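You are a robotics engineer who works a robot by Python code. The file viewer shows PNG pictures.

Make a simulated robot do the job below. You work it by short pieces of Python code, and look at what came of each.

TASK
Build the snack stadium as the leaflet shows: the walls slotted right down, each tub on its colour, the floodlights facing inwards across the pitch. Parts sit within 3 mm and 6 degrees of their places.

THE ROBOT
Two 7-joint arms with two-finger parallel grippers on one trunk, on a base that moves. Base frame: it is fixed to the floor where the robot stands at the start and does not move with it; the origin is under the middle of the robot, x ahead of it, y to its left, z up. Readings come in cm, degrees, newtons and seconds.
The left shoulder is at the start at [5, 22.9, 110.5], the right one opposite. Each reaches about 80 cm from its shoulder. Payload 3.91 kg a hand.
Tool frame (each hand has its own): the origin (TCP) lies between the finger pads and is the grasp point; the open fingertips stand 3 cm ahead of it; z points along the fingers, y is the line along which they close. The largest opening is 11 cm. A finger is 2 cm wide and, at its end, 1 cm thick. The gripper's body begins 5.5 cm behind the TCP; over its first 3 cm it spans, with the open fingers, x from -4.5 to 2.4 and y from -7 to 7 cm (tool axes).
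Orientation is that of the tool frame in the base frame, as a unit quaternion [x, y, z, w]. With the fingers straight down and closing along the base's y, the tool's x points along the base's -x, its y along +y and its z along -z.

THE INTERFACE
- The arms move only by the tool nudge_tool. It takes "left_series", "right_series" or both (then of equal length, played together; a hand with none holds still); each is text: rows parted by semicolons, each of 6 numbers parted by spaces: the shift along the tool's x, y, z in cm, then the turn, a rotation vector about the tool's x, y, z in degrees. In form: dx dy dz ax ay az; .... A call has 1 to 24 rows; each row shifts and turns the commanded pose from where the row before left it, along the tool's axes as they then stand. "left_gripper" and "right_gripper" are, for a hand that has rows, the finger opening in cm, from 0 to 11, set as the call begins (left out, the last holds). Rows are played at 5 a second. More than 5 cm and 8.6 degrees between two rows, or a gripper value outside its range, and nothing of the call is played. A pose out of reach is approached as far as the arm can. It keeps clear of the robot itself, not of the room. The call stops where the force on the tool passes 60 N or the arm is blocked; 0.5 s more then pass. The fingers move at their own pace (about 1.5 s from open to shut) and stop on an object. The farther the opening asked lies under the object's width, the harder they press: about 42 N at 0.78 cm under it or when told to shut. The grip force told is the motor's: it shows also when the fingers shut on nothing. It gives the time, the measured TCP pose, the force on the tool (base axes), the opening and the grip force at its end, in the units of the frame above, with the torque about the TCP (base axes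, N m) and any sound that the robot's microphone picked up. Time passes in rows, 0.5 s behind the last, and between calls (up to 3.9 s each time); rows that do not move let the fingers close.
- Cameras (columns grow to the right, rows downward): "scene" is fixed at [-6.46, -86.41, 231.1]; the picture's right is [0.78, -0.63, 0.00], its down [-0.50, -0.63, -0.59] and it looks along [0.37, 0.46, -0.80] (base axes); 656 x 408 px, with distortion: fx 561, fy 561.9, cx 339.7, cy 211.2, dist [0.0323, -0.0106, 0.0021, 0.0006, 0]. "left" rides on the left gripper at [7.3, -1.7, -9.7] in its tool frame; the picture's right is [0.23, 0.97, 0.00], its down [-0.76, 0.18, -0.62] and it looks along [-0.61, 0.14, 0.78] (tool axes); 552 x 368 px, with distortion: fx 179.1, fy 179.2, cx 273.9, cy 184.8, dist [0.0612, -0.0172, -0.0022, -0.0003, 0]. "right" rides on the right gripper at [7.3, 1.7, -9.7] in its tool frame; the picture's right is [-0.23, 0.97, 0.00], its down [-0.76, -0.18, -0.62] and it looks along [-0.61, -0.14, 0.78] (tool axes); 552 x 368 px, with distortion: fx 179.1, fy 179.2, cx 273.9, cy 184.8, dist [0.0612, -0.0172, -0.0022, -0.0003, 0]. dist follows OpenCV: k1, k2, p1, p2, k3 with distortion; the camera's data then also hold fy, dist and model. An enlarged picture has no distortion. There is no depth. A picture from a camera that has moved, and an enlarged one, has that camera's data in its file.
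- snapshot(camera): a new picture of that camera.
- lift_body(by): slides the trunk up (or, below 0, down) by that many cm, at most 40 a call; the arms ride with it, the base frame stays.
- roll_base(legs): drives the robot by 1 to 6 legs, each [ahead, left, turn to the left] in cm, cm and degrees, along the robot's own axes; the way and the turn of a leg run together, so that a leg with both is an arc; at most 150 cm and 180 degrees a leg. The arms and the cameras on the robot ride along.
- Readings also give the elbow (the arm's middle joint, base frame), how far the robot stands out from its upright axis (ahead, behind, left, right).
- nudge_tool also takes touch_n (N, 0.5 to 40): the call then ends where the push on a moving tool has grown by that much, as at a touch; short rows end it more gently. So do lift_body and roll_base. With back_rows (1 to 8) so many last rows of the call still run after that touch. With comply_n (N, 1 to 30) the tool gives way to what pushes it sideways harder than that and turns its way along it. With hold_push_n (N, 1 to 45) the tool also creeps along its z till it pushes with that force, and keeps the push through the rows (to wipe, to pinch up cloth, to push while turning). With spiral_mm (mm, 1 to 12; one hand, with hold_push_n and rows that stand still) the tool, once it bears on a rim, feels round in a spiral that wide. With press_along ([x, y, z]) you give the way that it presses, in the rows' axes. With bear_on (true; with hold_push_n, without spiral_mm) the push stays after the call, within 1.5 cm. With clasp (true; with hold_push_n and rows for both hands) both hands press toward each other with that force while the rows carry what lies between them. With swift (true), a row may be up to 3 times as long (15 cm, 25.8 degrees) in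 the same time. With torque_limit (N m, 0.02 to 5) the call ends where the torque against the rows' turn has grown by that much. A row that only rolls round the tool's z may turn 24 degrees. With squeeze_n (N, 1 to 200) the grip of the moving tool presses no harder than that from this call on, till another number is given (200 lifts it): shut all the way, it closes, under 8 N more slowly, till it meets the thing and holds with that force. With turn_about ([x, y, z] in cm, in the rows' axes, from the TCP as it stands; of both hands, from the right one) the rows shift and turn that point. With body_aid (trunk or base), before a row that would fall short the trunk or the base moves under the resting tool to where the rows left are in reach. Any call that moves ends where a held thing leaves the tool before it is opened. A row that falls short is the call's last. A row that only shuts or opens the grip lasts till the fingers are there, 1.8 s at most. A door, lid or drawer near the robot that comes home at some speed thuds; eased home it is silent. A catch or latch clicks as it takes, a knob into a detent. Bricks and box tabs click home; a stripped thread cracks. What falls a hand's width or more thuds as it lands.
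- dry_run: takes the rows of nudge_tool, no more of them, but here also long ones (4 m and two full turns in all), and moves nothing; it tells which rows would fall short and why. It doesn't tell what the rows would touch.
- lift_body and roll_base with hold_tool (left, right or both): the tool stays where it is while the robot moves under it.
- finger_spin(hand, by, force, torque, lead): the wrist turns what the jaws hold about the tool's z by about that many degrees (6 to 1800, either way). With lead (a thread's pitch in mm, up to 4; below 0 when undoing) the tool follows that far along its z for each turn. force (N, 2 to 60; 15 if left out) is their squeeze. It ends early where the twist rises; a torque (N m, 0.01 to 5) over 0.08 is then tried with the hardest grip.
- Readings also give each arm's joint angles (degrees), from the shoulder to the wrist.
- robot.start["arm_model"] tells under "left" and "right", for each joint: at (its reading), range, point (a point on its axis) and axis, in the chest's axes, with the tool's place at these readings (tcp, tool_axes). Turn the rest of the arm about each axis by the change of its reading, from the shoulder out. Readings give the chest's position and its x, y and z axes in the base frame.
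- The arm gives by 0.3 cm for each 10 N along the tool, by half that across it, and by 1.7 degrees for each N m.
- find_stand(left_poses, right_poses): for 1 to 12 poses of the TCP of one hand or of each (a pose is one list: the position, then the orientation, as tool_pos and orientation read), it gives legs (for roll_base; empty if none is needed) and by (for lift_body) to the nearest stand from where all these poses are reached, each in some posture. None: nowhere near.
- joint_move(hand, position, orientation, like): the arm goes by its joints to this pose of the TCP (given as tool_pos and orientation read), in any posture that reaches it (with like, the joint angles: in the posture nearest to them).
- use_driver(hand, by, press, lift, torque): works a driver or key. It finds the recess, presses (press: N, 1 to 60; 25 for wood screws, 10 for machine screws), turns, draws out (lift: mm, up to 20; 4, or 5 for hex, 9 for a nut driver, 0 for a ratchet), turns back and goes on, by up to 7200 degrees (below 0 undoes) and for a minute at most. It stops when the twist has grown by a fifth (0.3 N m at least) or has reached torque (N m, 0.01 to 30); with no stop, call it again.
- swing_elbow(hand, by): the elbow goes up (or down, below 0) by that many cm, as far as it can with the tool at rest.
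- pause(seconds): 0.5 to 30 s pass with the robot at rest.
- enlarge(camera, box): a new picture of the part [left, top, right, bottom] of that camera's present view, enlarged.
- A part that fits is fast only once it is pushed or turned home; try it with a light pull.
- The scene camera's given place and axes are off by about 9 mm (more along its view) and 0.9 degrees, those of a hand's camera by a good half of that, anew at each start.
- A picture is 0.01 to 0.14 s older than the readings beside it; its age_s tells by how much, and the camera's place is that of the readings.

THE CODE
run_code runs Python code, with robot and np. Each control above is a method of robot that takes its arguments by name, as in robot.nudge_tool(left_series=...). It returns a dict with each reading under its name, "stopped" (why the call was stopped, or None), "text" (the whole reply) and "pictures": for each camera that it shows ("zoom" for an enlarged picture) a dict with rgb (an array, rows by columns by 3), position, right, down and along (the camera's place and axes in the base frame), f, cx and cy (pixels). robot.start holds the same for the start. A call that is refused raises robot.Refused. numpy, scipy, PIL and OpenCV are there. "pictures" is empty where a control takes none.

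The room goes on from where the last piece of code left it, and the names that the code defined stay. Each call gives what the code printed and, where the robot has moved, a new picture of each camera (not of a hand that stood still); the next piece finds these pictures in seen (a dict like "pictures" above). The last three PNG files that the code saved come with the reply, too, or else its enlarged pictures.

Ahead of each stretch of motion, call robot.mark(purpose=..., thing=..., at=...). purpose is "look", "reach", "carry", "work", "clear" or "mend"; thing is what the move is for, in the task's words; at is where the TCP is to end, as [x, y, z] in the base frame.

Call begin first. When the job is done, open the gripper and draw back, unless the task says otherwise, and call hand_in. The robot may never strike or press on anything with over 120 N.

Request:
begin()

```text
The code runs in /workdir/runs/start0.
time_s: 0.0
left_tool_pos: [42.01, 13.5, 112.26]
left_orientation: [-0.001, 1.0, -0.001, 0.001]
left_ft_force: [0.0, -1.0, 0.6]
left_moment: [-0.01, -0.02, -0.01]
left_finger_gap: 10.99
left_grip_force: 0.1
left_joint angles: [113.0, 34.5, -81.6, 96.7, -67.7, 108.2, -112.7]
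left_elbow: [29.34, 38.67, 121.27]
right_tool_pos: [30.9, -17.05, 111.73]
right_orientation: [0.0, 1.0, 0.001, 0.0]
right_ft_force: [-0.6, 0.4, -0.3]
right_moment: [-0.02, 0.0, 0.01]
right_finger_gap: 11.01
right_grip_force: 0.0
right_joint angles: [104.0, 45.1, -62.2, 121.5, -59.4, 115.2, -94.0]
right_elbow: [27.26, -43.56, 117.02]
trunk travel left (down, up): [-32.5, 17.8]
robot x, y, heading: [0.26, 0.09, -0.1]
stands out: [46.6, 29.5, 45.2, 50.5]
chest position: [-0.1, -0.01, 110.34]
chest axes: [[1.0, 0.0, 0.0], [0.0, 1.0, 0.0], [0.0, 0.0, 1.0]]
at 0 s; pictures: scene, right, left
```

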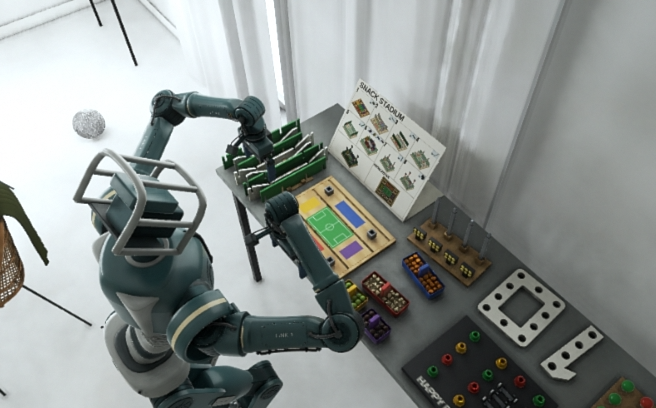

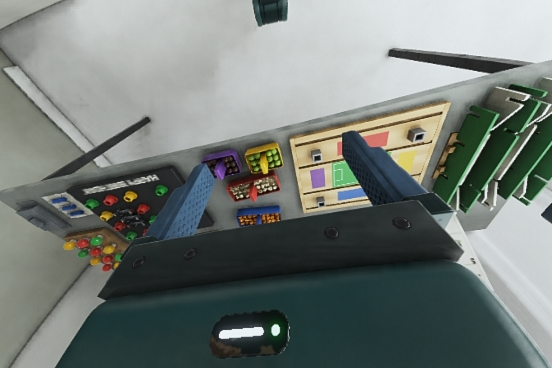

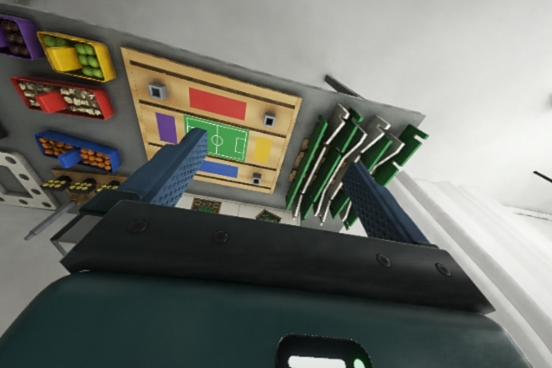

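```python
from PIL import Image
import json
print(robot.start.keys())
for k,v in robot.start['pictures'].items():
    print(k,{a:b for a,b in v.items() if a!='rgb'})
print(robot.start['arm_model'])
r=robot.enlarge(camera='scene',box=[330,70,460,225]); z=r['pictures']['zoom']; print(z['rgb'].shape,{a:b for a,b in z.items() if a!='rgb'}); print(r['text'])
Image.fromarray(z['rgb']).save('a.png')
```

```text
dict_keys(['stopped', 'text', 'time_s', 'left_tool_pos', 'left_orientation', 'left_ft_force', 'left_moment', 'left_finger_gap', 'left_grip_force', 'left_joint angles', 'left_elbow', 'right_tool_pos', 'right_orientation', 'right_ft_force', 'right_moment', 'right_finger_gap', 'right_grip_force', 'right_joint angles', 'right_elbow', 'trunk travel left (down, up)', 'robot x, y, heading', 'stands out', 'chest position', 'chest axes', 'pictures', 'arm_model'])
scene {'position': array([ -6.46, -86.41, 231.1 ]), 'right': array([ 0.78  , -0.6258,  0.    ]), 'down': array([-0.5035, -0.6276, -0.5938]), 'along': array([ 0.3716,  0.4632, -0.8046]), 'f': 561.0, 'cx': 339.7, 'cy': 211.2, 'fy': 561.9, 'dist': array([ 0.0323, -0.0106,  0.0021,  0.0006,  0.    ]), 'model': 'radial', 'age_s': 0.035}
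right {'position': array([ 23.46, -15.3 , 121.55]), 'right': array([0.2269, 0.9739, 0.0014]), 'down': array([ 0.7618, -0.1784,  0.6228]), 'along': array([ 0.6068, -0.1403, -0.7824]), 'f': 179.1, 'cx': 273.9, 'cy': 184.8, 'fy': 179.2, 'dist': array([ 0.0612, -0.0172, -0.0022, -0.0003,  0.    ]), 'model': 'radial', 'age_s': 0.045}
left {'position': array([ 34.82,  11.55, 122.12]), 'right': array([-2.274e-01,  9.738e-01, -6.000e-04]), 'down': array([0.7611, 0.1782, 0.6237]), 'along': array([ 0.6075,  0.1413, -0.7817]), 'f': 179.1, 'cx': 273.9, 'cy': 184.8, 'fy': 179.2, 'dist': array([ 0.0612, -0.0172, -0.0022, -0.0003,  0.    ]), 'model': 'radial', 'age_s': 0.023}
{'left': {'at': [113.01, 34.45, -81.59, 96.69, -67.71, 108.22, -112.66], 'range': [[-66.0, 170.0], [-23.0, 147.0], [-147.0, 147.0], [2.0, 144.0], [-164.0, 164.0], [-115.0, 115.0], [-172.0, 172.0]], 'point': [[5.0, 16.46, 0.0], [5.0, 22.9, 0.0], [12.06, 28.16, 3.0], [29.45, 38.81, 10.7], [34.58, 31.33, 14.43], [42.05, 13.46, 20.82], [42.06, 13.45, 15.32]], 'axis': [[0.0, -1.0, 0.0], [-0.3908, 0.0, 0.9205], [-0.759, -0.5657, -0.3223], [0.4628, -0.1206, -0.8782], [-0.3664, 0.8761, -0.3134], [0.9224, 0.3862, 0.0011], [-0.0013, 0.0002, 1.0]], 'slides': [False, False, False, False, False, False, False], 'tcp': [42.08, 13.45, 1.82], 'tool_axes': [[-1.0, -0.001, -0.0013], [-0.001, 1.0, -0.0002], [0.0013, -0.0002, -1.0]]}, 'right': {'at': [103.98, 45.09, -62.23, 121.54, -59.38, 115.16, -94.05], 'range': [[-66.0, 170.0], [-23.0, 147.0], [-147.0, 147.0], [2.0, 144.0], [-164.0, 164.0], [-115.0, 115.0], [-172.0, 172.0]], 'point': [[5.0, -16.46, 0.0], [5.0, -22.9, 0.0], [11.37, -29.49, 1.59], [27.23, -43.6, 6.49], [29.53, -35.49, 11.5], [30.83, -17.07, 20.17], [30.83, -17.07, 14.67]], 'axis': [[0.0, -1.0, 0.0], [0.2416, 0.0, -0.9704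], [0.6851, -0.7082, 0.1706], [-0.534, -0.329, 0.7789], [0.0639, 0.9028, 0.4252], [-0.9975, 0.0706, 0.0], [0.0, 0.0, -1.0]], 'slides': [False, False, False, False, False, False, False], 'tcp': [30.83, -17.07, 1.17], 'tool_axes': [[-1.0, 0.0, 0.0], [0.0, 1.0, 0.0], [0.0, 0.0, -1.0]]}}
(412, 656, 3) {'position': array([ -6.46, -86.41, 231.1 ]), 'right': array([ 0.78  , -0.6258,  0.    ]), 'down': array([-0.5035, -0.6276, -0.5938]), 'along': array([ 0.3716,  0.4632, -0.8046]), 'f': 1492.6, 'cx': 181.0, 'cy': 374.9, 'age_s': 0.035}
2.66 times; it has an f, cx and cy of its own
at 0 s; pictures: a.png
```

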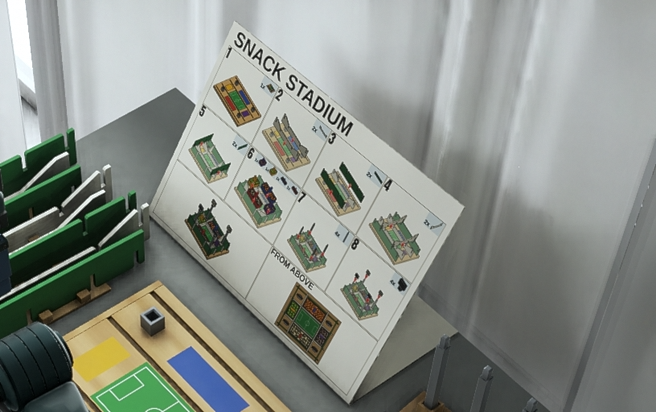

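```python
def zoom(cam,box,name=None):
    r=robot.enlarge(camera=cam,box=[float(b) for b in box]); z=r['pictures']['zoom']
    if name: Image.fromarray(z['rgb']).save(name)
    return z
def s2(u,v): # first zoom -> scene px
    return (u-181)/1492.6*561+339.7,(v-374.9)/1492.6*561+211.2
print(s2(150,20),s2(470,410))
z1=zoom('scene',[335,85,425,150],'a.png')
z2=zoom('scene',[370,115,460,180],'b.png')
z3=zoom('scene',[330,145,425,215],'c.png')
print(z1['f'],z2['f'],z3['f'])
```

```text
(328.04851936218677, 77.80933940774486) (448.321867881549, 224.39248291571755)
3555.2 3559.8 3302.2
at 0 s; pictures: a.png, b.png, c.png
```

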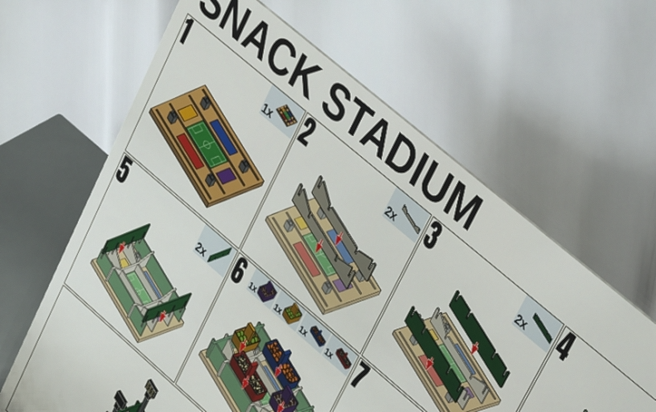

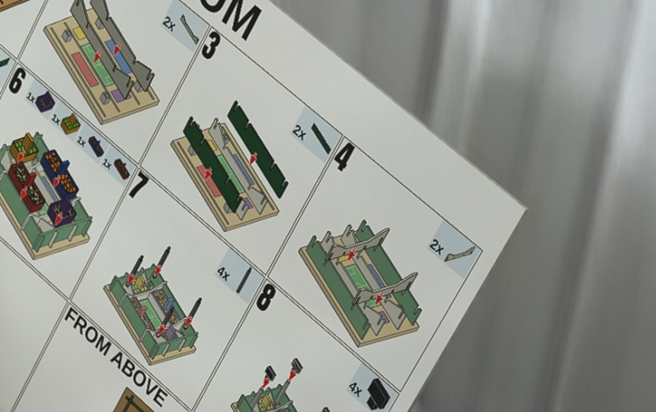

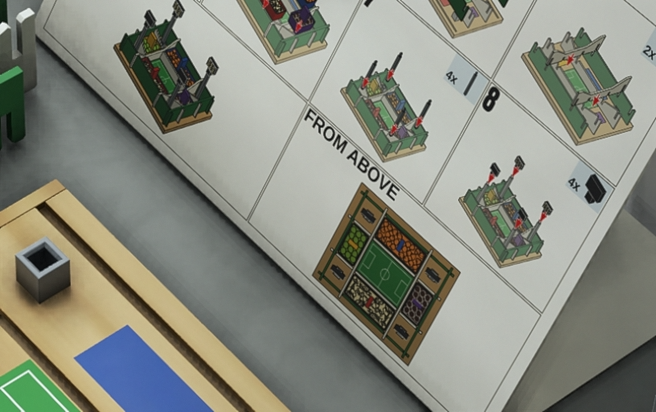

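```python
z1=zoom('scene',[220,105,340,205],'a.png')
z2=zoom('scene',[280,170,400,285],'b.png')
z3=zoom('scene',[395,190,505,305],'c.png')
print(z1['f'],z2['f'],z3['f'])
```

```text
2314.0 2012.8 2014.2
at 0 s; pictures: a.png, b.png, c.png
```

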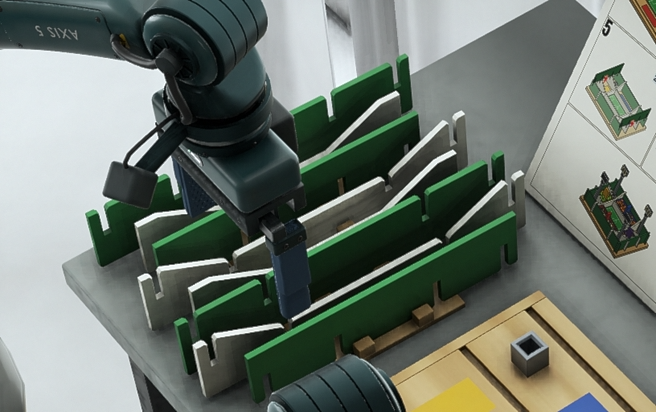

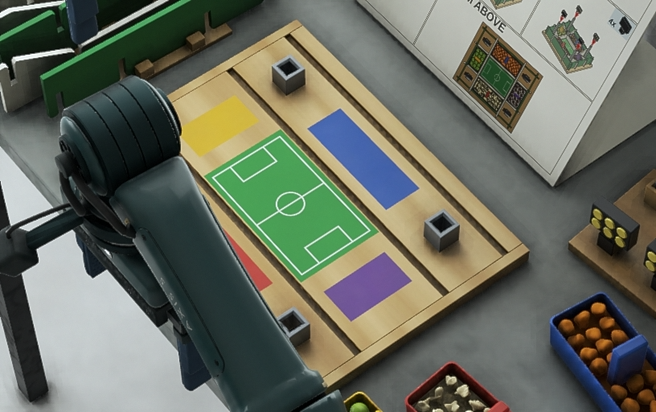

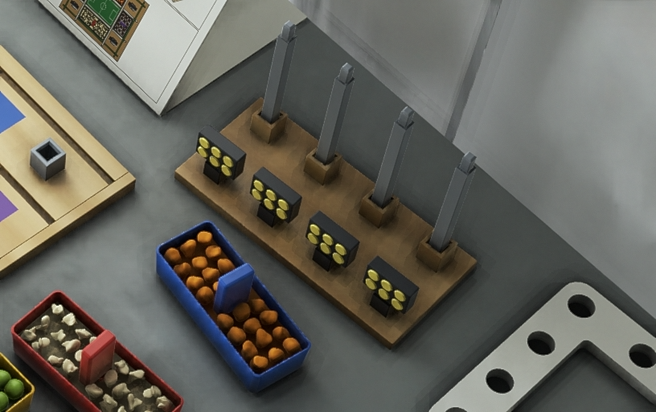

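```python
z1=zoom('left',[270,85,440,235],'a.png')
z2=zoom('left',[110,40,310,200],'b.png')
z3=zoom('left',[0,10,140,220],'c.png')
print(z1['f'],z2['f'],z3['f'])
```

```text
451.2 431.1 328.7
at 0 s; pictures: a.png, b.png, c.png
```

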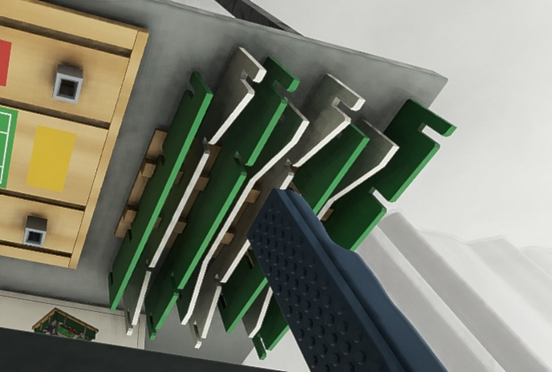

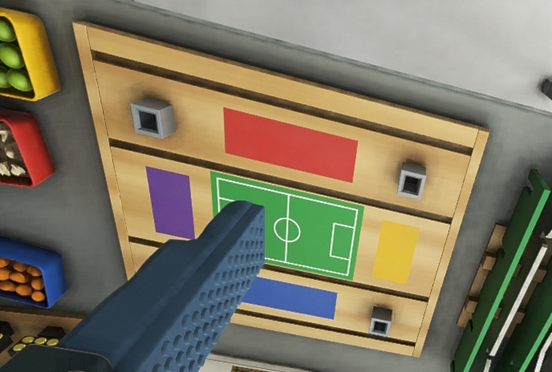

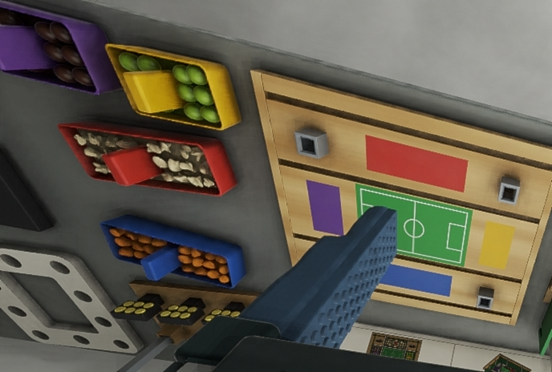

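```python
z4=zoom('right',[420,70,552,220],'a.png')
z5=zoom('right',[280,90,460,220],'b.png')
z6=zoom('right',[190,135,300,230],'c.png')
print(z4['f'],z5['f'],z6['f'])
```

```text
464.1 520.1 706.1
at 0 s; pictures: a.png, b.png, c.png
```

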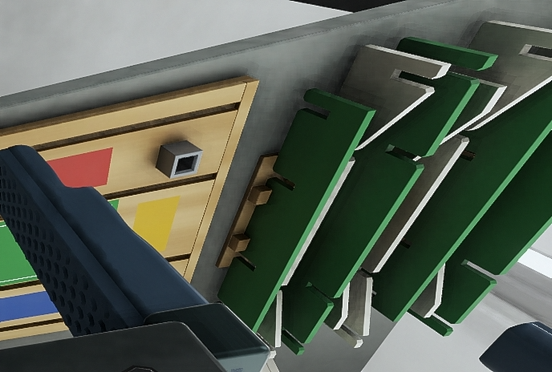

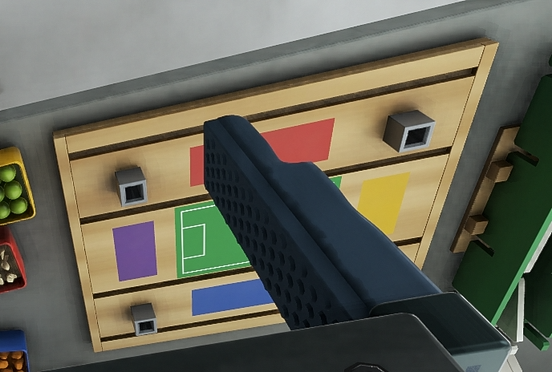

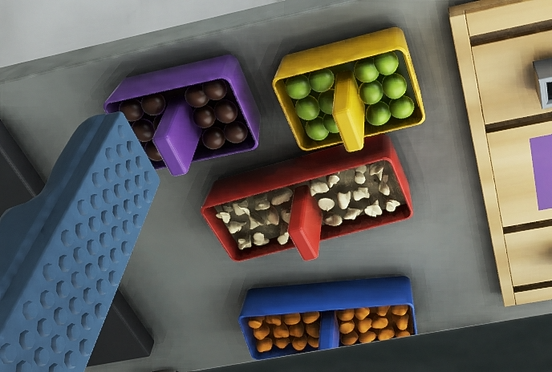

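```python
import cv2
from scipy.spatial.transform import Rotation as Rot
from scipy.optimize import least_squares
CAM={'scene':(656,408,561.,339.7,211.2),'left':(552,368,179.1,273.9,184.8),'right':(552,368,179.1,273.9,184.8)}
def mosaic(cam,box=None,S=6):
    W,H,f0,cx0,cy0=CAM[cam]
    if box is None: box=[0,0,W,H]
    tw,th=W/S*0.94,H/S*0.94
    F=f0*S
    nx=int(np.ceil((box[2]-box[0])/(tw*0.9))); ny=int(np.ceil((box[3]-box[1])/(th*0.9)))
    CX=(cx0-box[0])*S; CY=(cy0-box[1])*S
    out=np.zeros((int((box[3]-box[1])*S),int((box[2]-box[0])*S),3),np.uint8)
    xs=np.linspace(box[0],max(box[0],box[2]-tw),nx); ys=np.linspace(box[1],max(box[1],box[3]-th),ny)
    for y in ys:
        for x in xs:
            z=zoom(cam,[x,y,min(W,x+tw),min(H,y+th)])
            s=F/z['f']
            M=np.array([[s,0,CX-s*z['cx']],[0,s,CY-s*z['cy']]])
            w=cv2.warpAffine(z['rgb'],M,(out.shape[1],out.shape[0]),flags=cv2.INTER_CUBIC)
            m=np.zeros(z['rgb'].shape[:2],np.uint8); m[2:-2,2:-2]=1
            m=cv2.warpAffine(m,M,(out.shape[1],out.shape[0]),flags=cv2.INTER_NEAREST)>0
            out[m]=w[m]
    return dict(rgb=out,position=z['position'].copy(),right=z['right'].copy(),down=z['down'].copy(),along=z['along'].copy(),f=F,cx=CX,cy=CY,cam=cam)
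import time
t=time.time()
S0=mosaic('scene',[210,70,510,350])
print(time.time()-t,S0['rgb'].shape)
Image.fromarray(S0['rgb']).save('a.png')
```

```text
25.07548999786377 (1680, 1800, 3)
at 0 s; pictures: a.png
```

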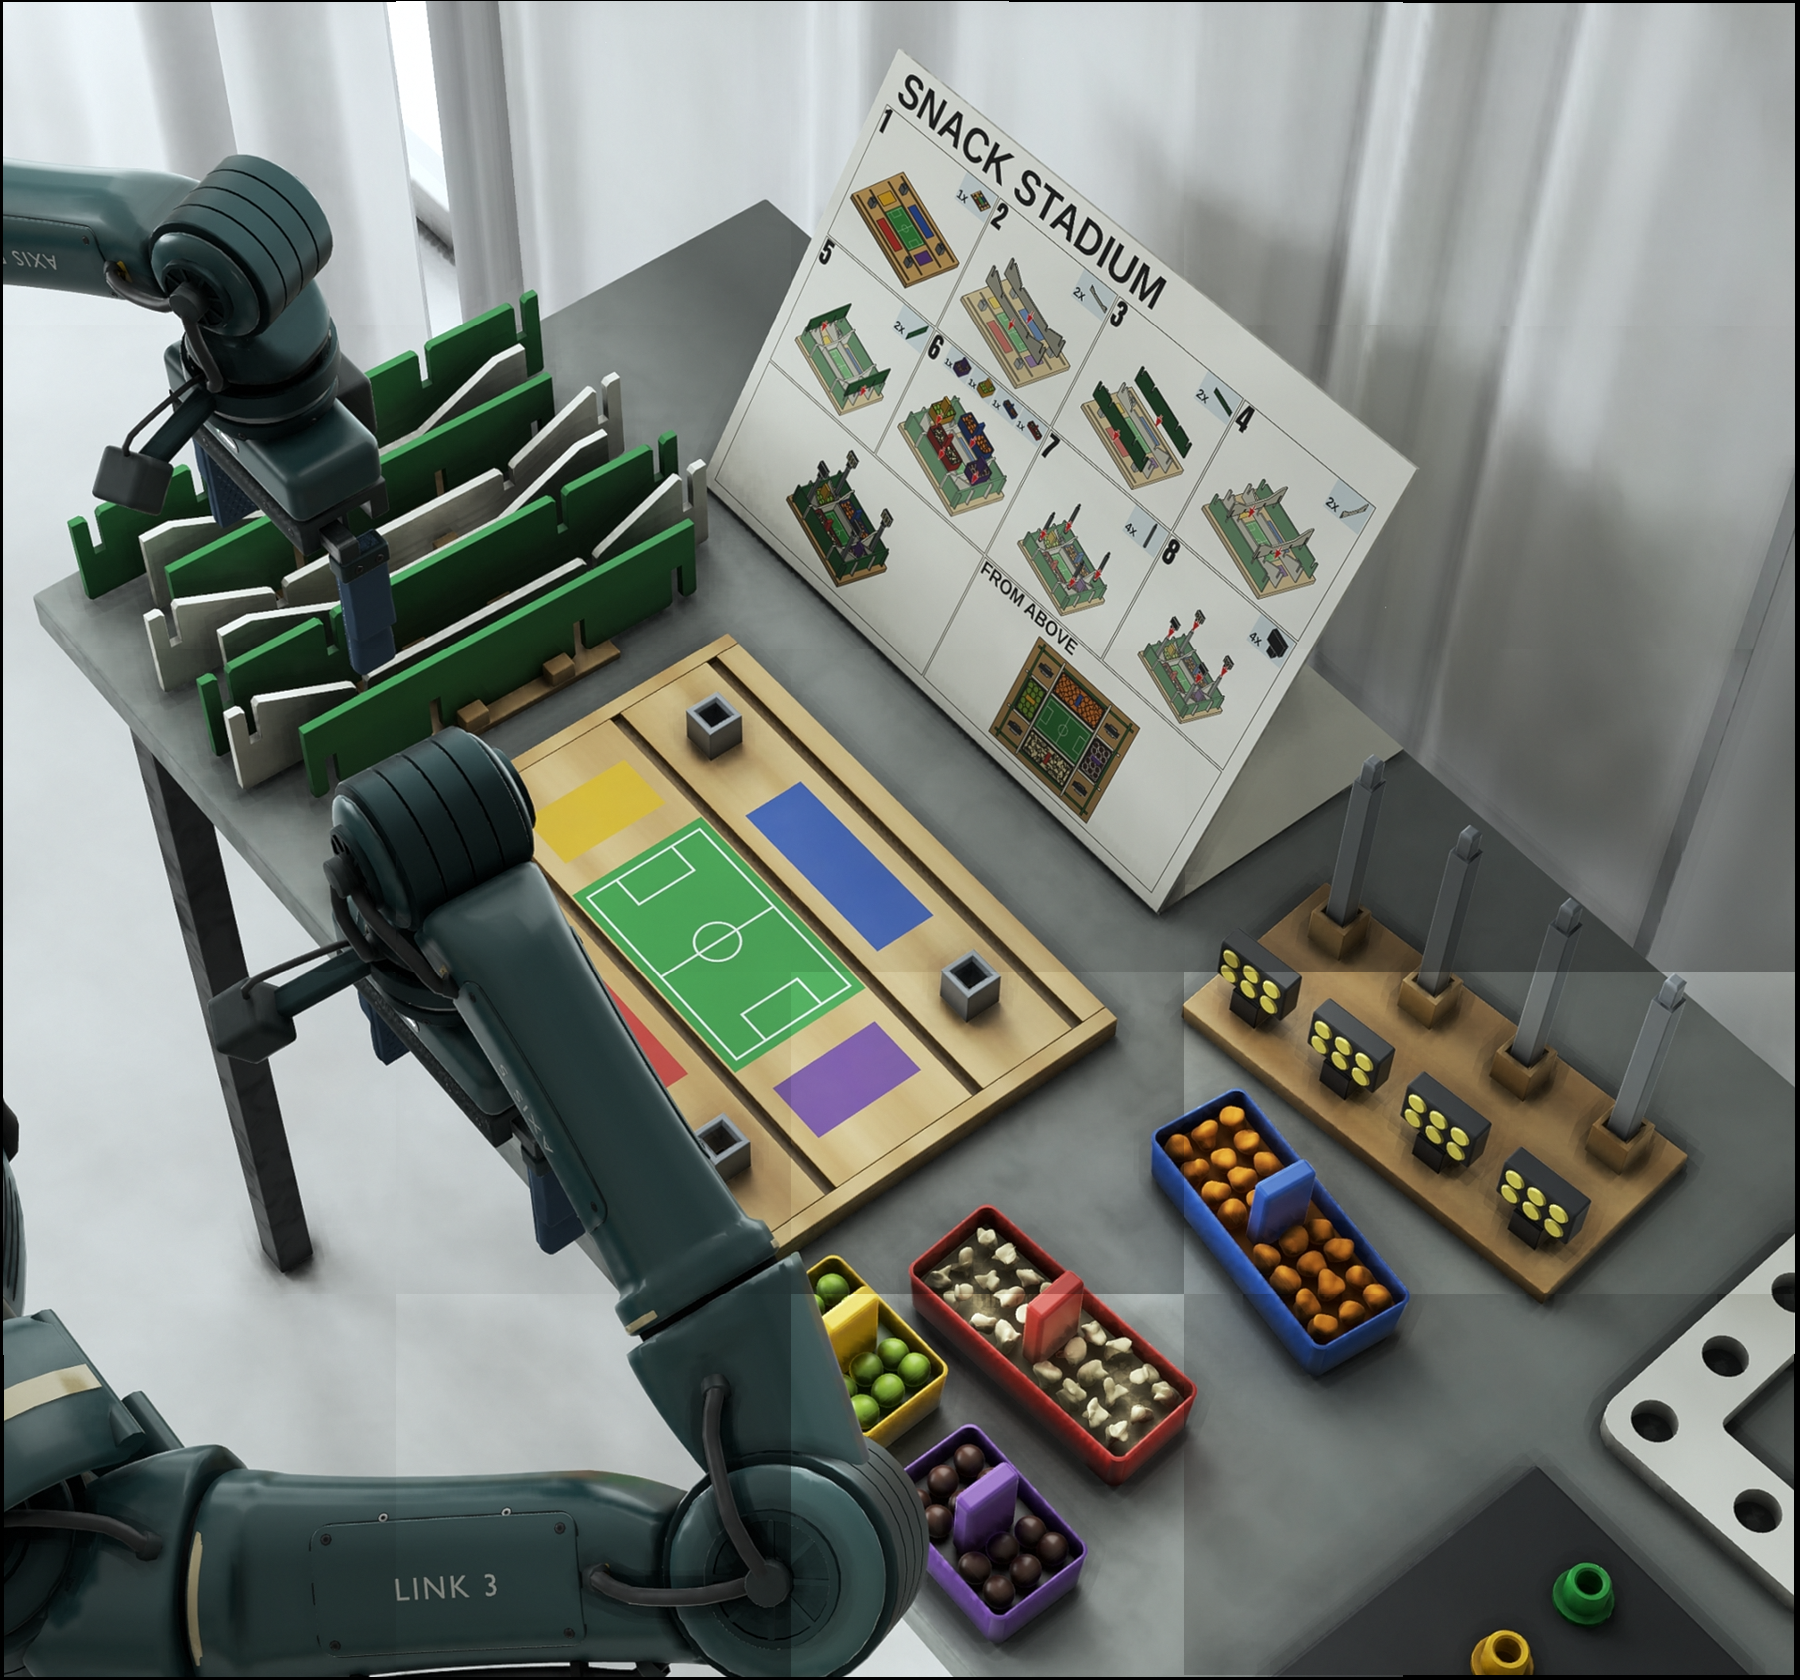

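```python
import datetime; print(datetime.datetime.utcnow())
src=np.float32([[900,49],[1418,468],[1158,910],[706,481]])
dst=np.float32([[0,0],[2100,0],[2100,1600],[0,1600]])
Hm=cv2.getPerspectiveTransform(src,dst)
leaf=cv2.warpPerspective(S0['rgb'],Hm,(2100,1600),flags=cv2.INTER_CUBIC)
Image.fromarray(leaf).save('a.png')
L0=mosaic('left',[0,10,440,250],S=5)
R0=mosaic('right',[180,60,552,235],S=5)
Image.fromarray(L0['rgb']).save('b.png')
Image.fromarray(R0['rgb']).save('c.png')
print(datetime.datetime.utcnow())
```

```text
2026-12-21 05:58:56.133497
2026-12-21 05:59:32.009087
at 0 s; pictures: c.png
```

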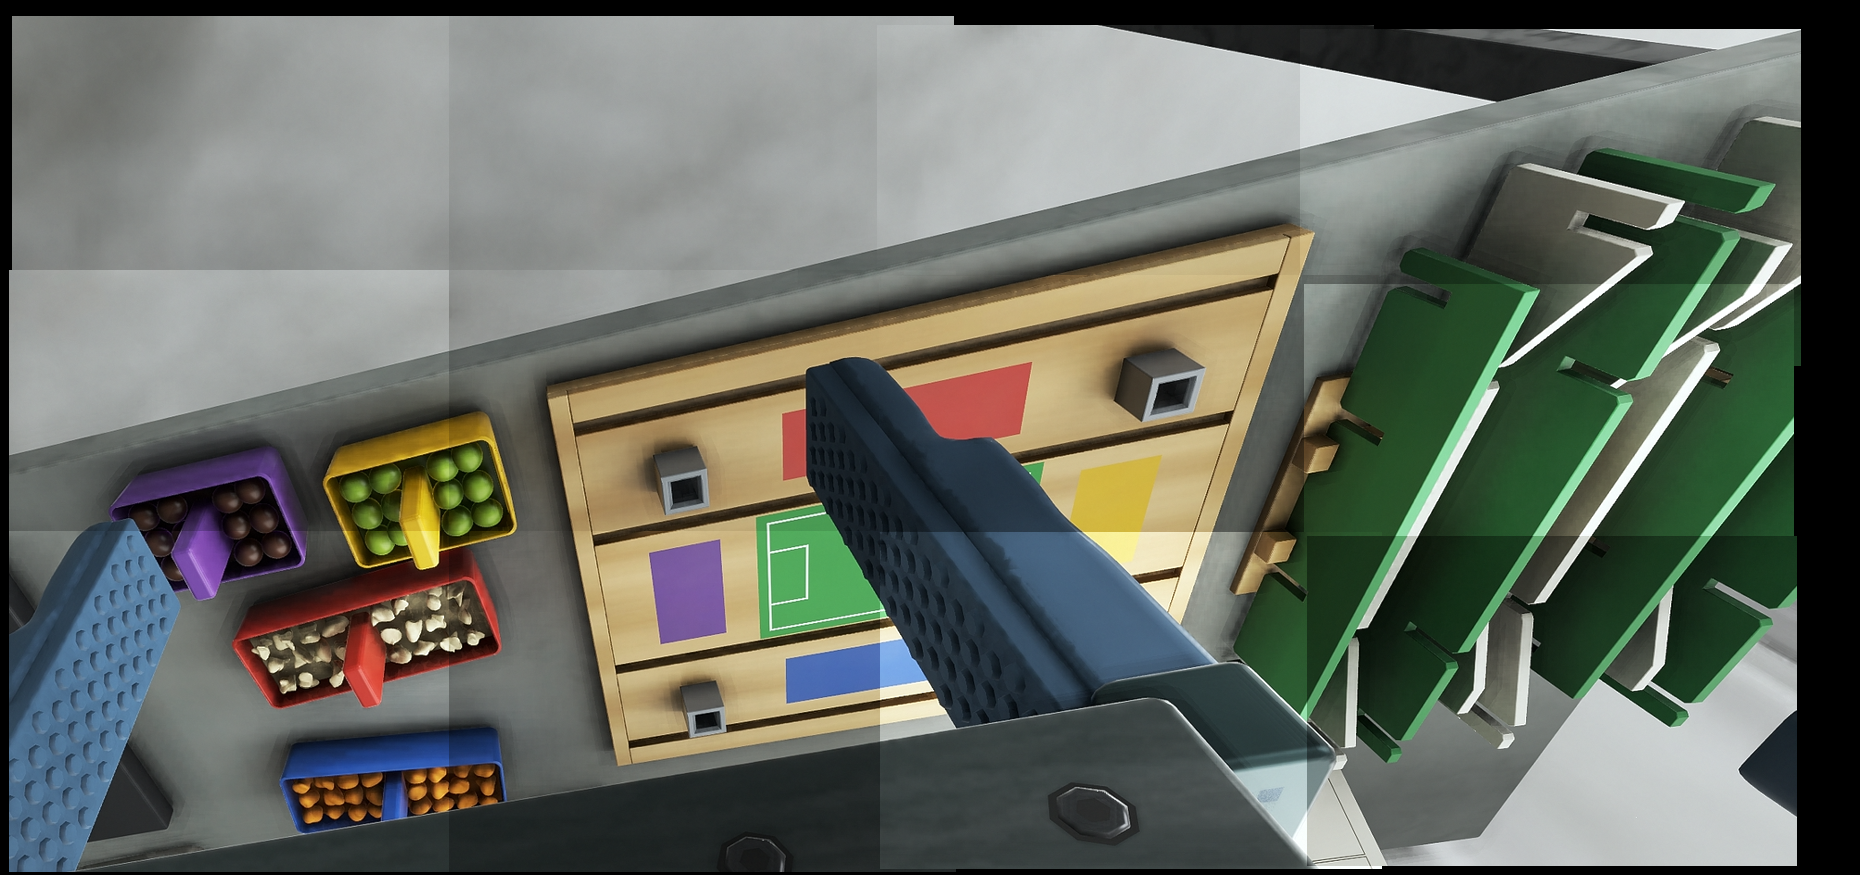

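View /workdir/runs/start0/a.png

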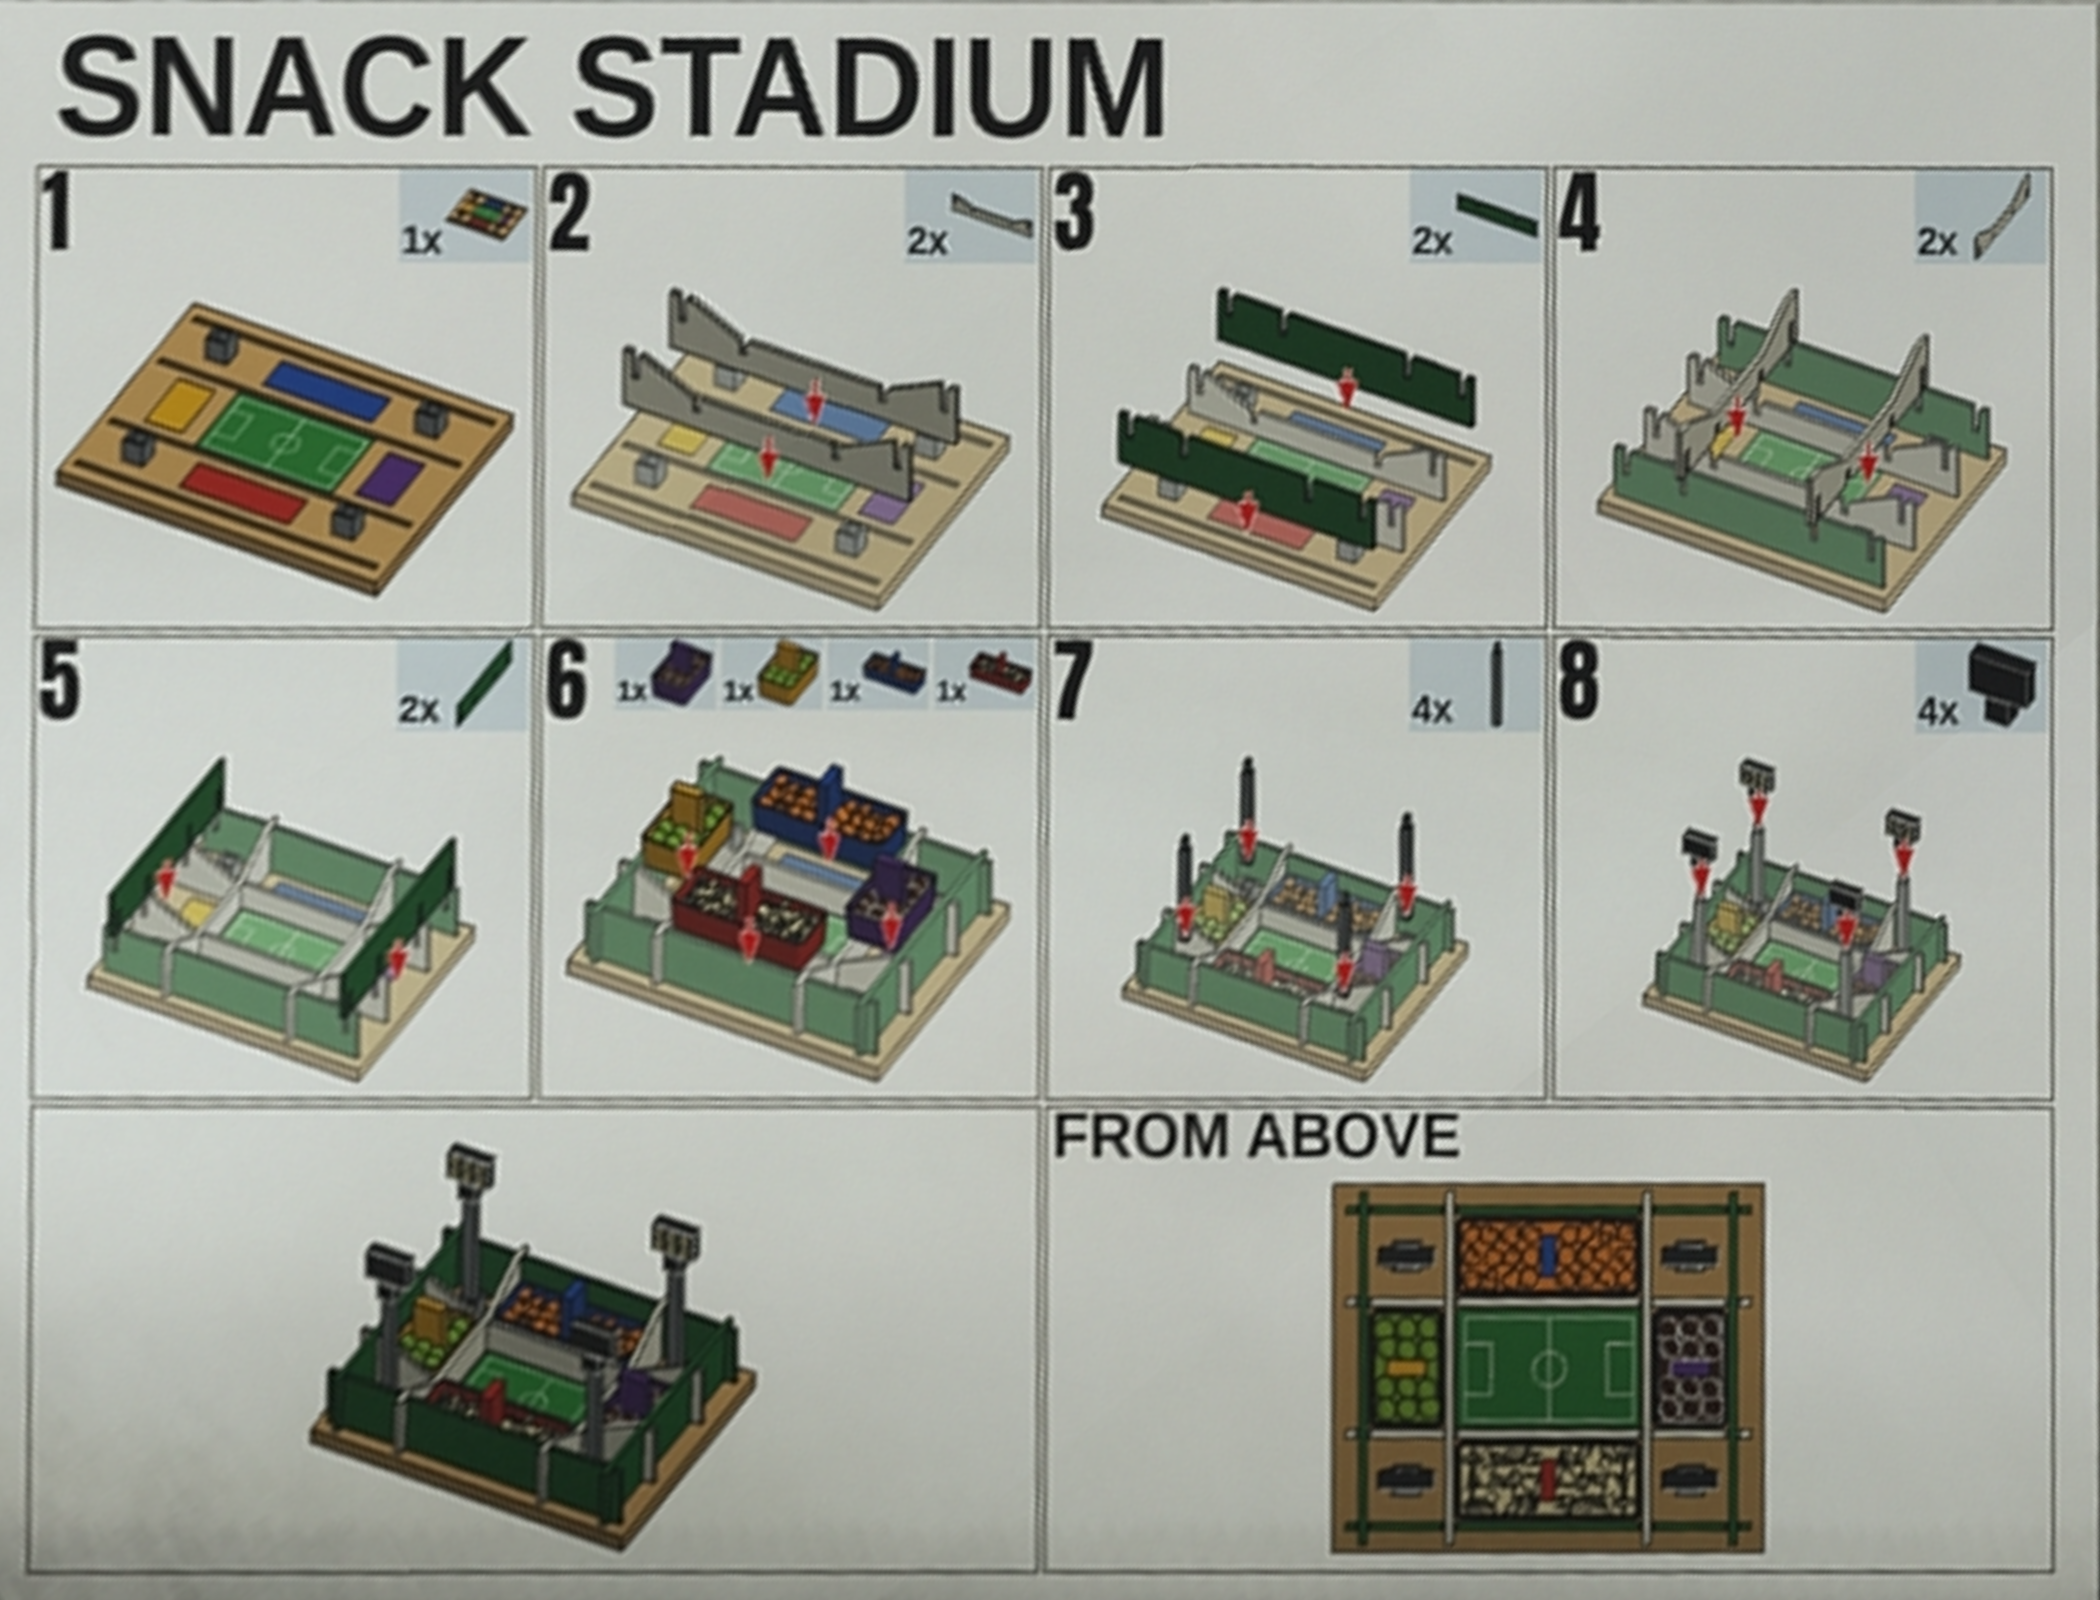

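View /workdir/runs/start0/b.png

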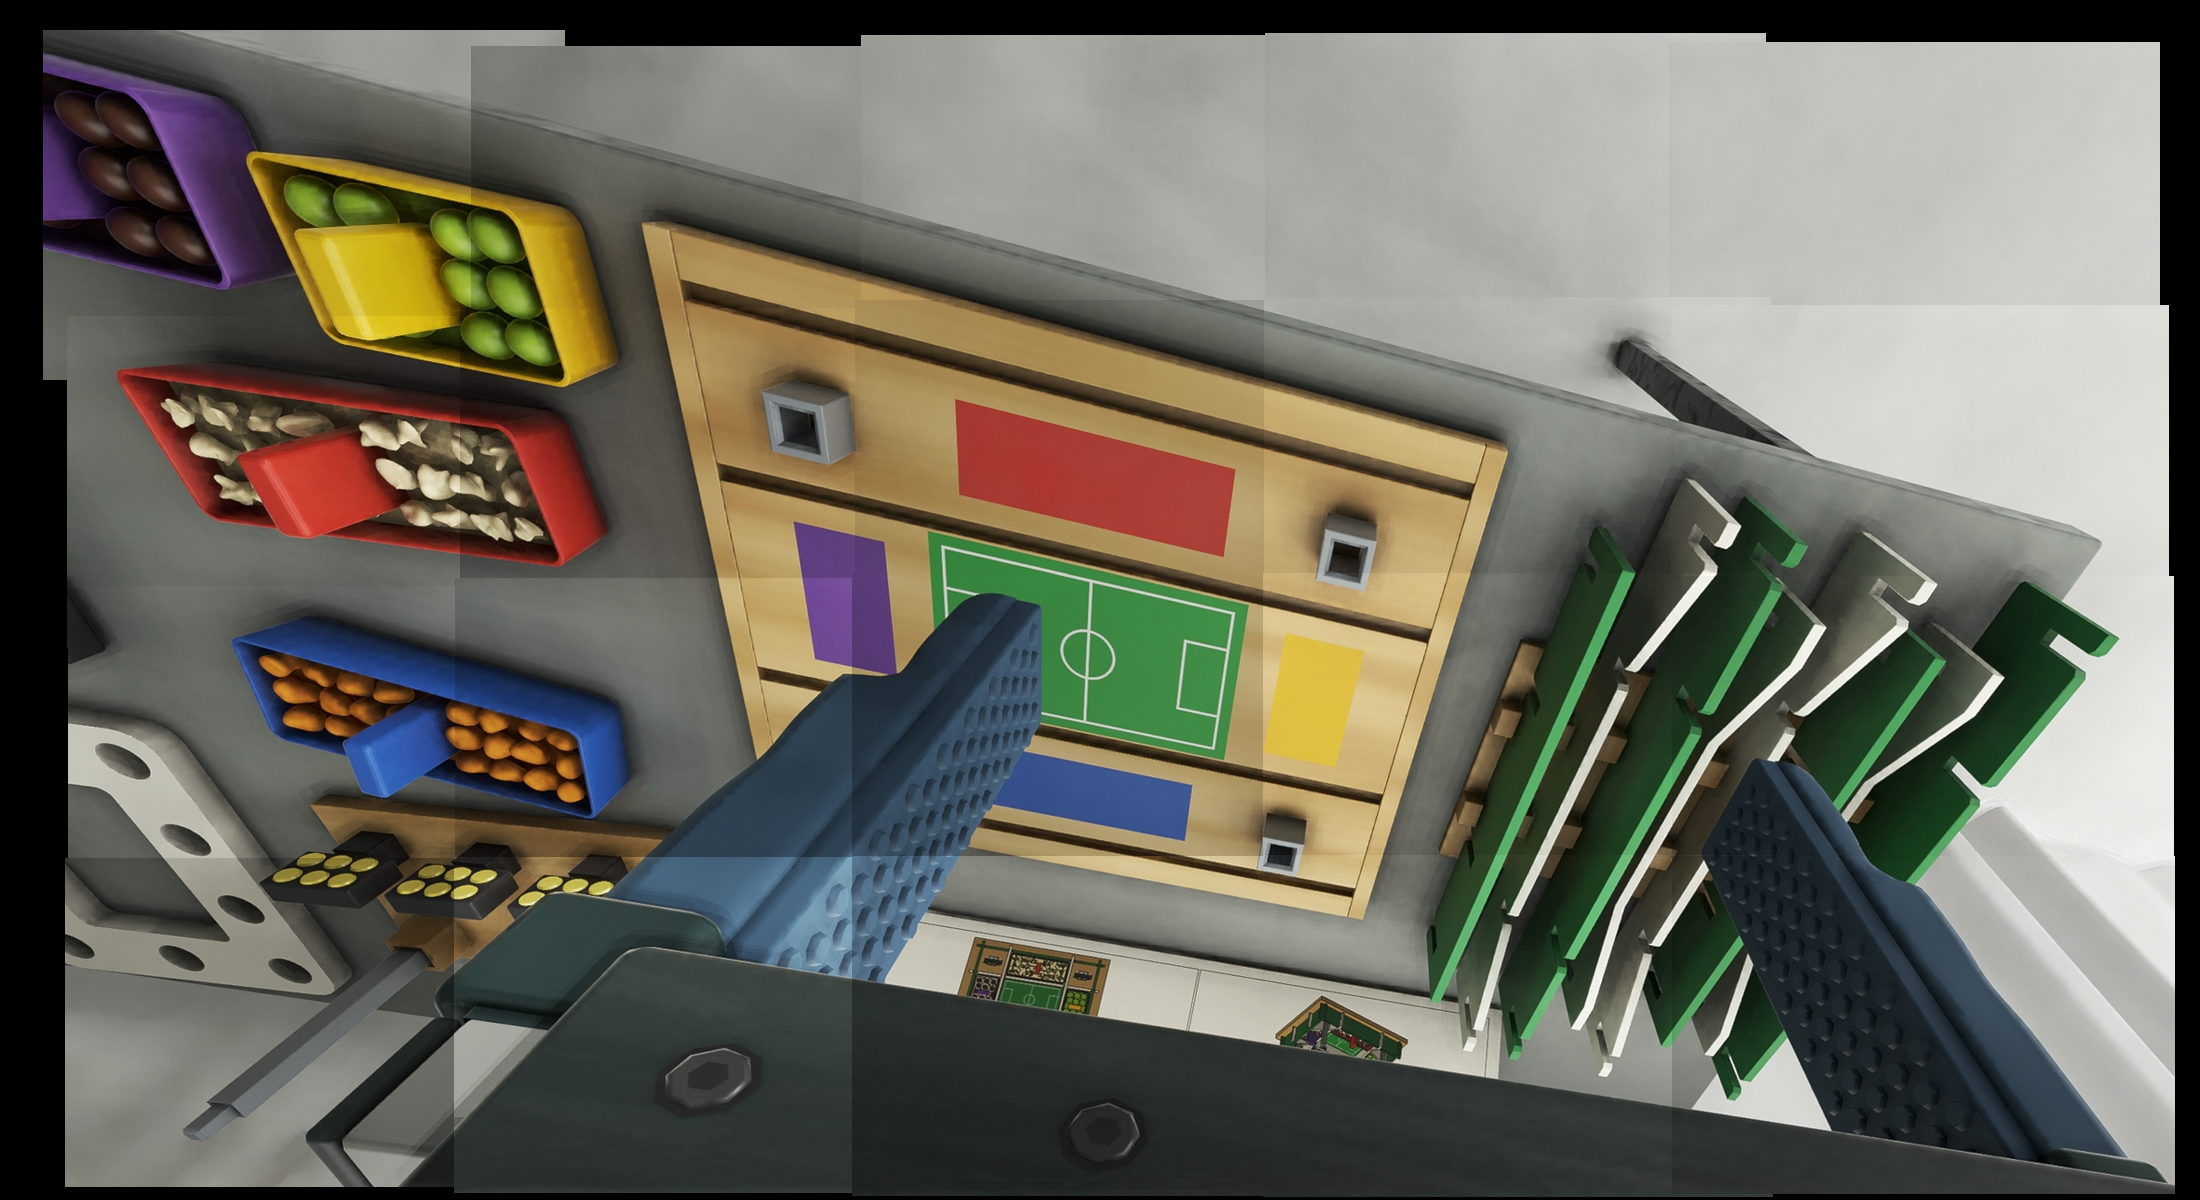

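```python
from PIL import ImageDraw
import pickle
np.set_printoptions(precision=3,suppress=True,linewidth=150)
def Rc(P): 
    M=np.array([P['right'],P['down'],P['along']]).T
    U,_,V=np.linalg.svd(M); return U@V
def ray(P,u,v):
    d=Rc(P)@np.array([(u-P['cx'])/P['f'],(v-P['cy'])/P['f'],1.]); return d/np.linalg.norm(d)
def proj(P,X):
    X=np.asarray(X,float); c=(X-P['position'])@Rc(P)
    return np.stack([P['cx']+P['f']*c[...,0]/c[...,2],P['cy']+P['f']*c[...,1]/c[...,2]],-1)
def onz(P,u,v,z):
    d=ray(P,u,v); return P['position']+d*(z-P['position'][2])/d[2]
def onplane(P,u,v,p0,n):
    d=ray(P,u,v); n=np.array(n,float); return P['position']+d*((np.array(p0)-P['position'])@n)/(d@n)
def tri(obs):
    A=np.zeros((3,3)); b=np.zeros(3)
    for P,u,v in obs:
        d=ray(P,u,v); M=np.eye(3)-np.outer(d,d); A+=M; b+=M@P['position']
    X=np.linalg.solve(A,b)
    return X,[float(np.round(np.linalg.norm(np.cross(X-P['position'],ray(P,u,v))),2)) for P,u,v in obs]
def crop(P,box,s=3,name='a.png',step=20,pts=None,gain=1.0,lines=None):
    x0,y0,x1,y1=[int(b) for b in box]
    M=np.array([[s,0,-x0*s],[0,s,-y0*s]],float)
    im=cv2.warpAffine(P['rgb'],M,(int((x1-x0)*s),int((y1-y0)*s)),flags=cv2.INTER_CUBIC)
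    if gain!=1: im=(255*(im/255.)**(1/gain)).astype(np.uint8)
    I=Image.fromarray(im); D=ImageDraw.Draw(I)
    if step:
        for x in range((x0//step+1)*step,x1,step):
            D.line([((x-x0)*s,0),((x-x0)*s,8)],fill=(255,0,0)); D.text(((x-x0)*s+2,8),str(x),fill=(255,0,0))
        for y in range((y0//step+1)*step,y1,step):
            D.line([(0,(y-y0)*s),(8,(y-y0)*s)],fill=(255,0,0)); D.text((9,(y-y0)*s-5),str(y),fill=(255,0,0))
    if pts is not None:
        for p in pts:
            a,b=(p[0]-x0)*s,(p[1]-y0)*s; D.ellipse([a-2,b-2,a+2,b+2],outline=(255,0,255))
    if lines is not None:
        for p,q in lines:
            D.line([((p[0]-x0)*s,(p[1]-y0)*s),((q[0]-x0)*s,(q[1]-y0)*s)],fill=(255,0,255))
    if name: I.save(name)
    return I
pickle.dump((S0,L0,R0),open('start.pkl','wb'))
obs={
'pur_nearR':[(S0,818,1137),(L0,794,522),(R0,650,552)],
'pur_nearL':[(S0,773,1088),(L0,884,542),(R0,720,540)],
'pur_farR':[(S0,920,1069),(L0,815,659),(R0,660,643)],
'pur_farL':[(S0,875,1021),(L0,896,675),(R0,726,632)],
'yel_nearR':[(S0,568,863),(L0,1286,633),(R0,1081,469)],
'yel_farR':[(S0,664,804),(L0,1264,753)],
'yel_farL':[(S0,626,760),(L0,1336,767)],
'blu_nearL':[(S0,746,816),(L0,1192,785)],
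'blu_farL':[(S0,801,782),(L0,1185,841)],
'blu_nearR':[(S0,879,951),(R0,786,659)],
'blu_farR':[(S0,933,915),(R0,786,704)],
'red_farR':[(S0,687,1078),(L0,959,494),(R0,784,480)],
'red_nearL':[(L0,1235,469),(R0,1032,362)],
'B_farL':[(S0,727,633),(L0,1363,918)],
'B_farR':[(S0,1117,1018),(R0,618,765)],
'B_nearR':[(L0,642,225),(R0,547,393)],
'B_nearL':[(L0,1507,450),(R0,1314,233)],
}
for k,o in obs.items(): print(k,*tri(o))
```

```text
pur_nearR [ 55.026 -12.703  76.377] [1.01, 0.41, 1.27]
pur_nearL [55.133 -8.583 76.252] [1.1, 0.34, 1.34]
pur_farR [ 62.287 -12.778  76.417] [1.12, 0.42, 1.24]
pur_farL [62.384 -8.64  76.313] [1.21, 0.38, 1.34]
yel_nearR [55.633 11.691 75.419] [1.55, 0.03, 1.56]
yel_farR [63.949 11.519 73.275] [0.74, 0.74]
yel_farL [64.601 16.205 72.246] [0.71, 0.71]
blu_nearL [66.853  7.421 73.982] [0.76, 0.76]
blu_farL [70.963  7.37  74.256] [0.93, 0.93]
blu_nearR [66.459 -4.319 74.815] [1.33, 1.33]
blu_farR [70.136 -4.585 75.431] [1.37, 1.37]
red_farR [51.955 -4.88  76.037] [1.22, 0.32, 1.46]
red_nearL [46.976  8.058 78.552] [0.03, 0.03]
B_farL [75.285 20.101 73.42 ] [1.25, 1.25]
B_farR [ 73.693 -16.577  75.376] [1.22, 1.22]
B_nearR [ 43.162 -15.806  78.669] [0.15, 0.15]
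B_nearL [43.513 19.954 78.203] [0.04, 0.04]
at 0 s; pictures: none, as the robot has not moved
```

```python
def pose(r,h): return np.array(r[h+'_tool_pos'],float),Rot.from_quat(r[h+'_orientation']).as_matrix()
def adj(P,d):
    # d: 3 shift (camera axes, cm), 3 rot (camera axes, deg)
    Q=dict(P); R=Rc(P); Q['position']=P['position']+R@d[:3]; R2=R@Rot.from_rotvec(np.radians(d[3:6])).as_matrix()
    Q['right'],Q['down'],Q['along']=R2.T; return Q
names=list(obs)
def unpack(x):
    cams={'scene':x[0:6],'left':x[6:12],'right':x[12:18]}
    return cams,x[18],x[19:].reshape(-1,2)
def res(x):
    cams,zb,pts=unpack(x); r=[]
    for k,p in zip(names,pts):
        for P,u,v in obs[k]:
            r+=list((proj(adj(P,cams[P['cam']]),[p[0],p[1],zb])-[u,v])/1.0)
    r+=list(cams['scene']/[.5,.5,.9,.5,.5,.5])+list(cams['left']/.3)+list(cams['right']/.3)
    return np.array(r)
x0=np.r_[np.zeros(18),76,np.array([tri(obs[k])[0][:2] for k in names]).ravel()]
s=least_squares(res,x0); cams,zb,pts=unpack(s.x); print(cams,zb,np.std(s.fun))
for k,p in zip(names,pts): print(k,p)
C=np.linalg.inv(s.jac.T@s.jac); print(np.sqrt(np.diag(C))[:23])
def ortho(P,z,xr,yr,s=20):
    # picture: up = +x, left = +y
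    xs=np.arange(xr[1],xr[0],-1/s); ys=np.arange(yr[1],yr[0],-1/s)
    X,Y=np.meshgrid(xs,ys,indexing='ij'); uv=proj(P,np.stack([X,Y,np.full_like(X,z)],-1)).astype(np.float32)
    im=cv2.remap(P['rgb'],uv[...,0],uv[...,1],cv2.INTER_CUBIC)
    I=Image.fromarray(im); D=ImageDraw.Draw(I)
    st=5 if s<40 else (2 if s<60 else 1)
    for x in range(int(np.ceil(xr[0]/st))*st,int(xr[1])+1,st):
        v=(xr[1]-x)*s; D.line([(0,v),(10,v)],fill=(255,0,0)); D.text((12,v-5),str(x),fill=(255,0,0))
    for y in range(int(np.ceil(yr[0]/st))*st,int(yr[1])+1,st):
        u=(yr[1]-y)*s; D.line([(u,0),(u,10)],fill=(255,0,0)); D.text((u-5,12),str(y),fill=(255,0,0))
    return I
ortho(adj(S0,cams['scene']),zb,(40,78),(-20,24),30).save('a.png')
ortho(adj(L0,cams['left']),zb,(40,78),(-20,24),30).save('b.png')
```

```text
{'scene': array([ 0.166, -0.2  ,  0.095,  0.699, -0.784, -0.105]), 'left': array([-0.052, -0.111,  0.23 ,  0.327, -0.136,  0.116]), 'right': array([-0.01 ,  0.012, -0.265,  0.055,  0.113,  0.198])} 79.27163186273071 0.8317639646768873
pur_nearR [ 53.434 -11.579]
pur_nearL [53.486 -7.635]
pur_farR [ 60.404 -11.65 ]
pur_farL [60.444 -7.697]
yel_nearR [53.636 11.487]
yel_farR [60.619 11.486]
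yel_farL [60.732 15.465]
blu_nearL [63.667  7.858]
blu_farL [67.657  7.853]
blu_nearR [63.603 -4.14 ]
blu_farR [67.529 -4.154]
red_farR [50.395 -4.104]
red_nearL [46.561  7.977]
B_farL [71.196 19.407]
B_farR [ 70.889 -15.672]
B_nearR [ 42.837 -15.514]
B_nearL [43.09  19.528]
[0.452 0.449 0.845 0.149 0.157 0.217 0.251 0.244 0.227 0.206 0.225 0.182 0.237 0.235 0.22  0.177 0.218 0.178 0.379 0.297 0.255 0.297 0.254]
at 0 s; pictures: a.png, b.png
```

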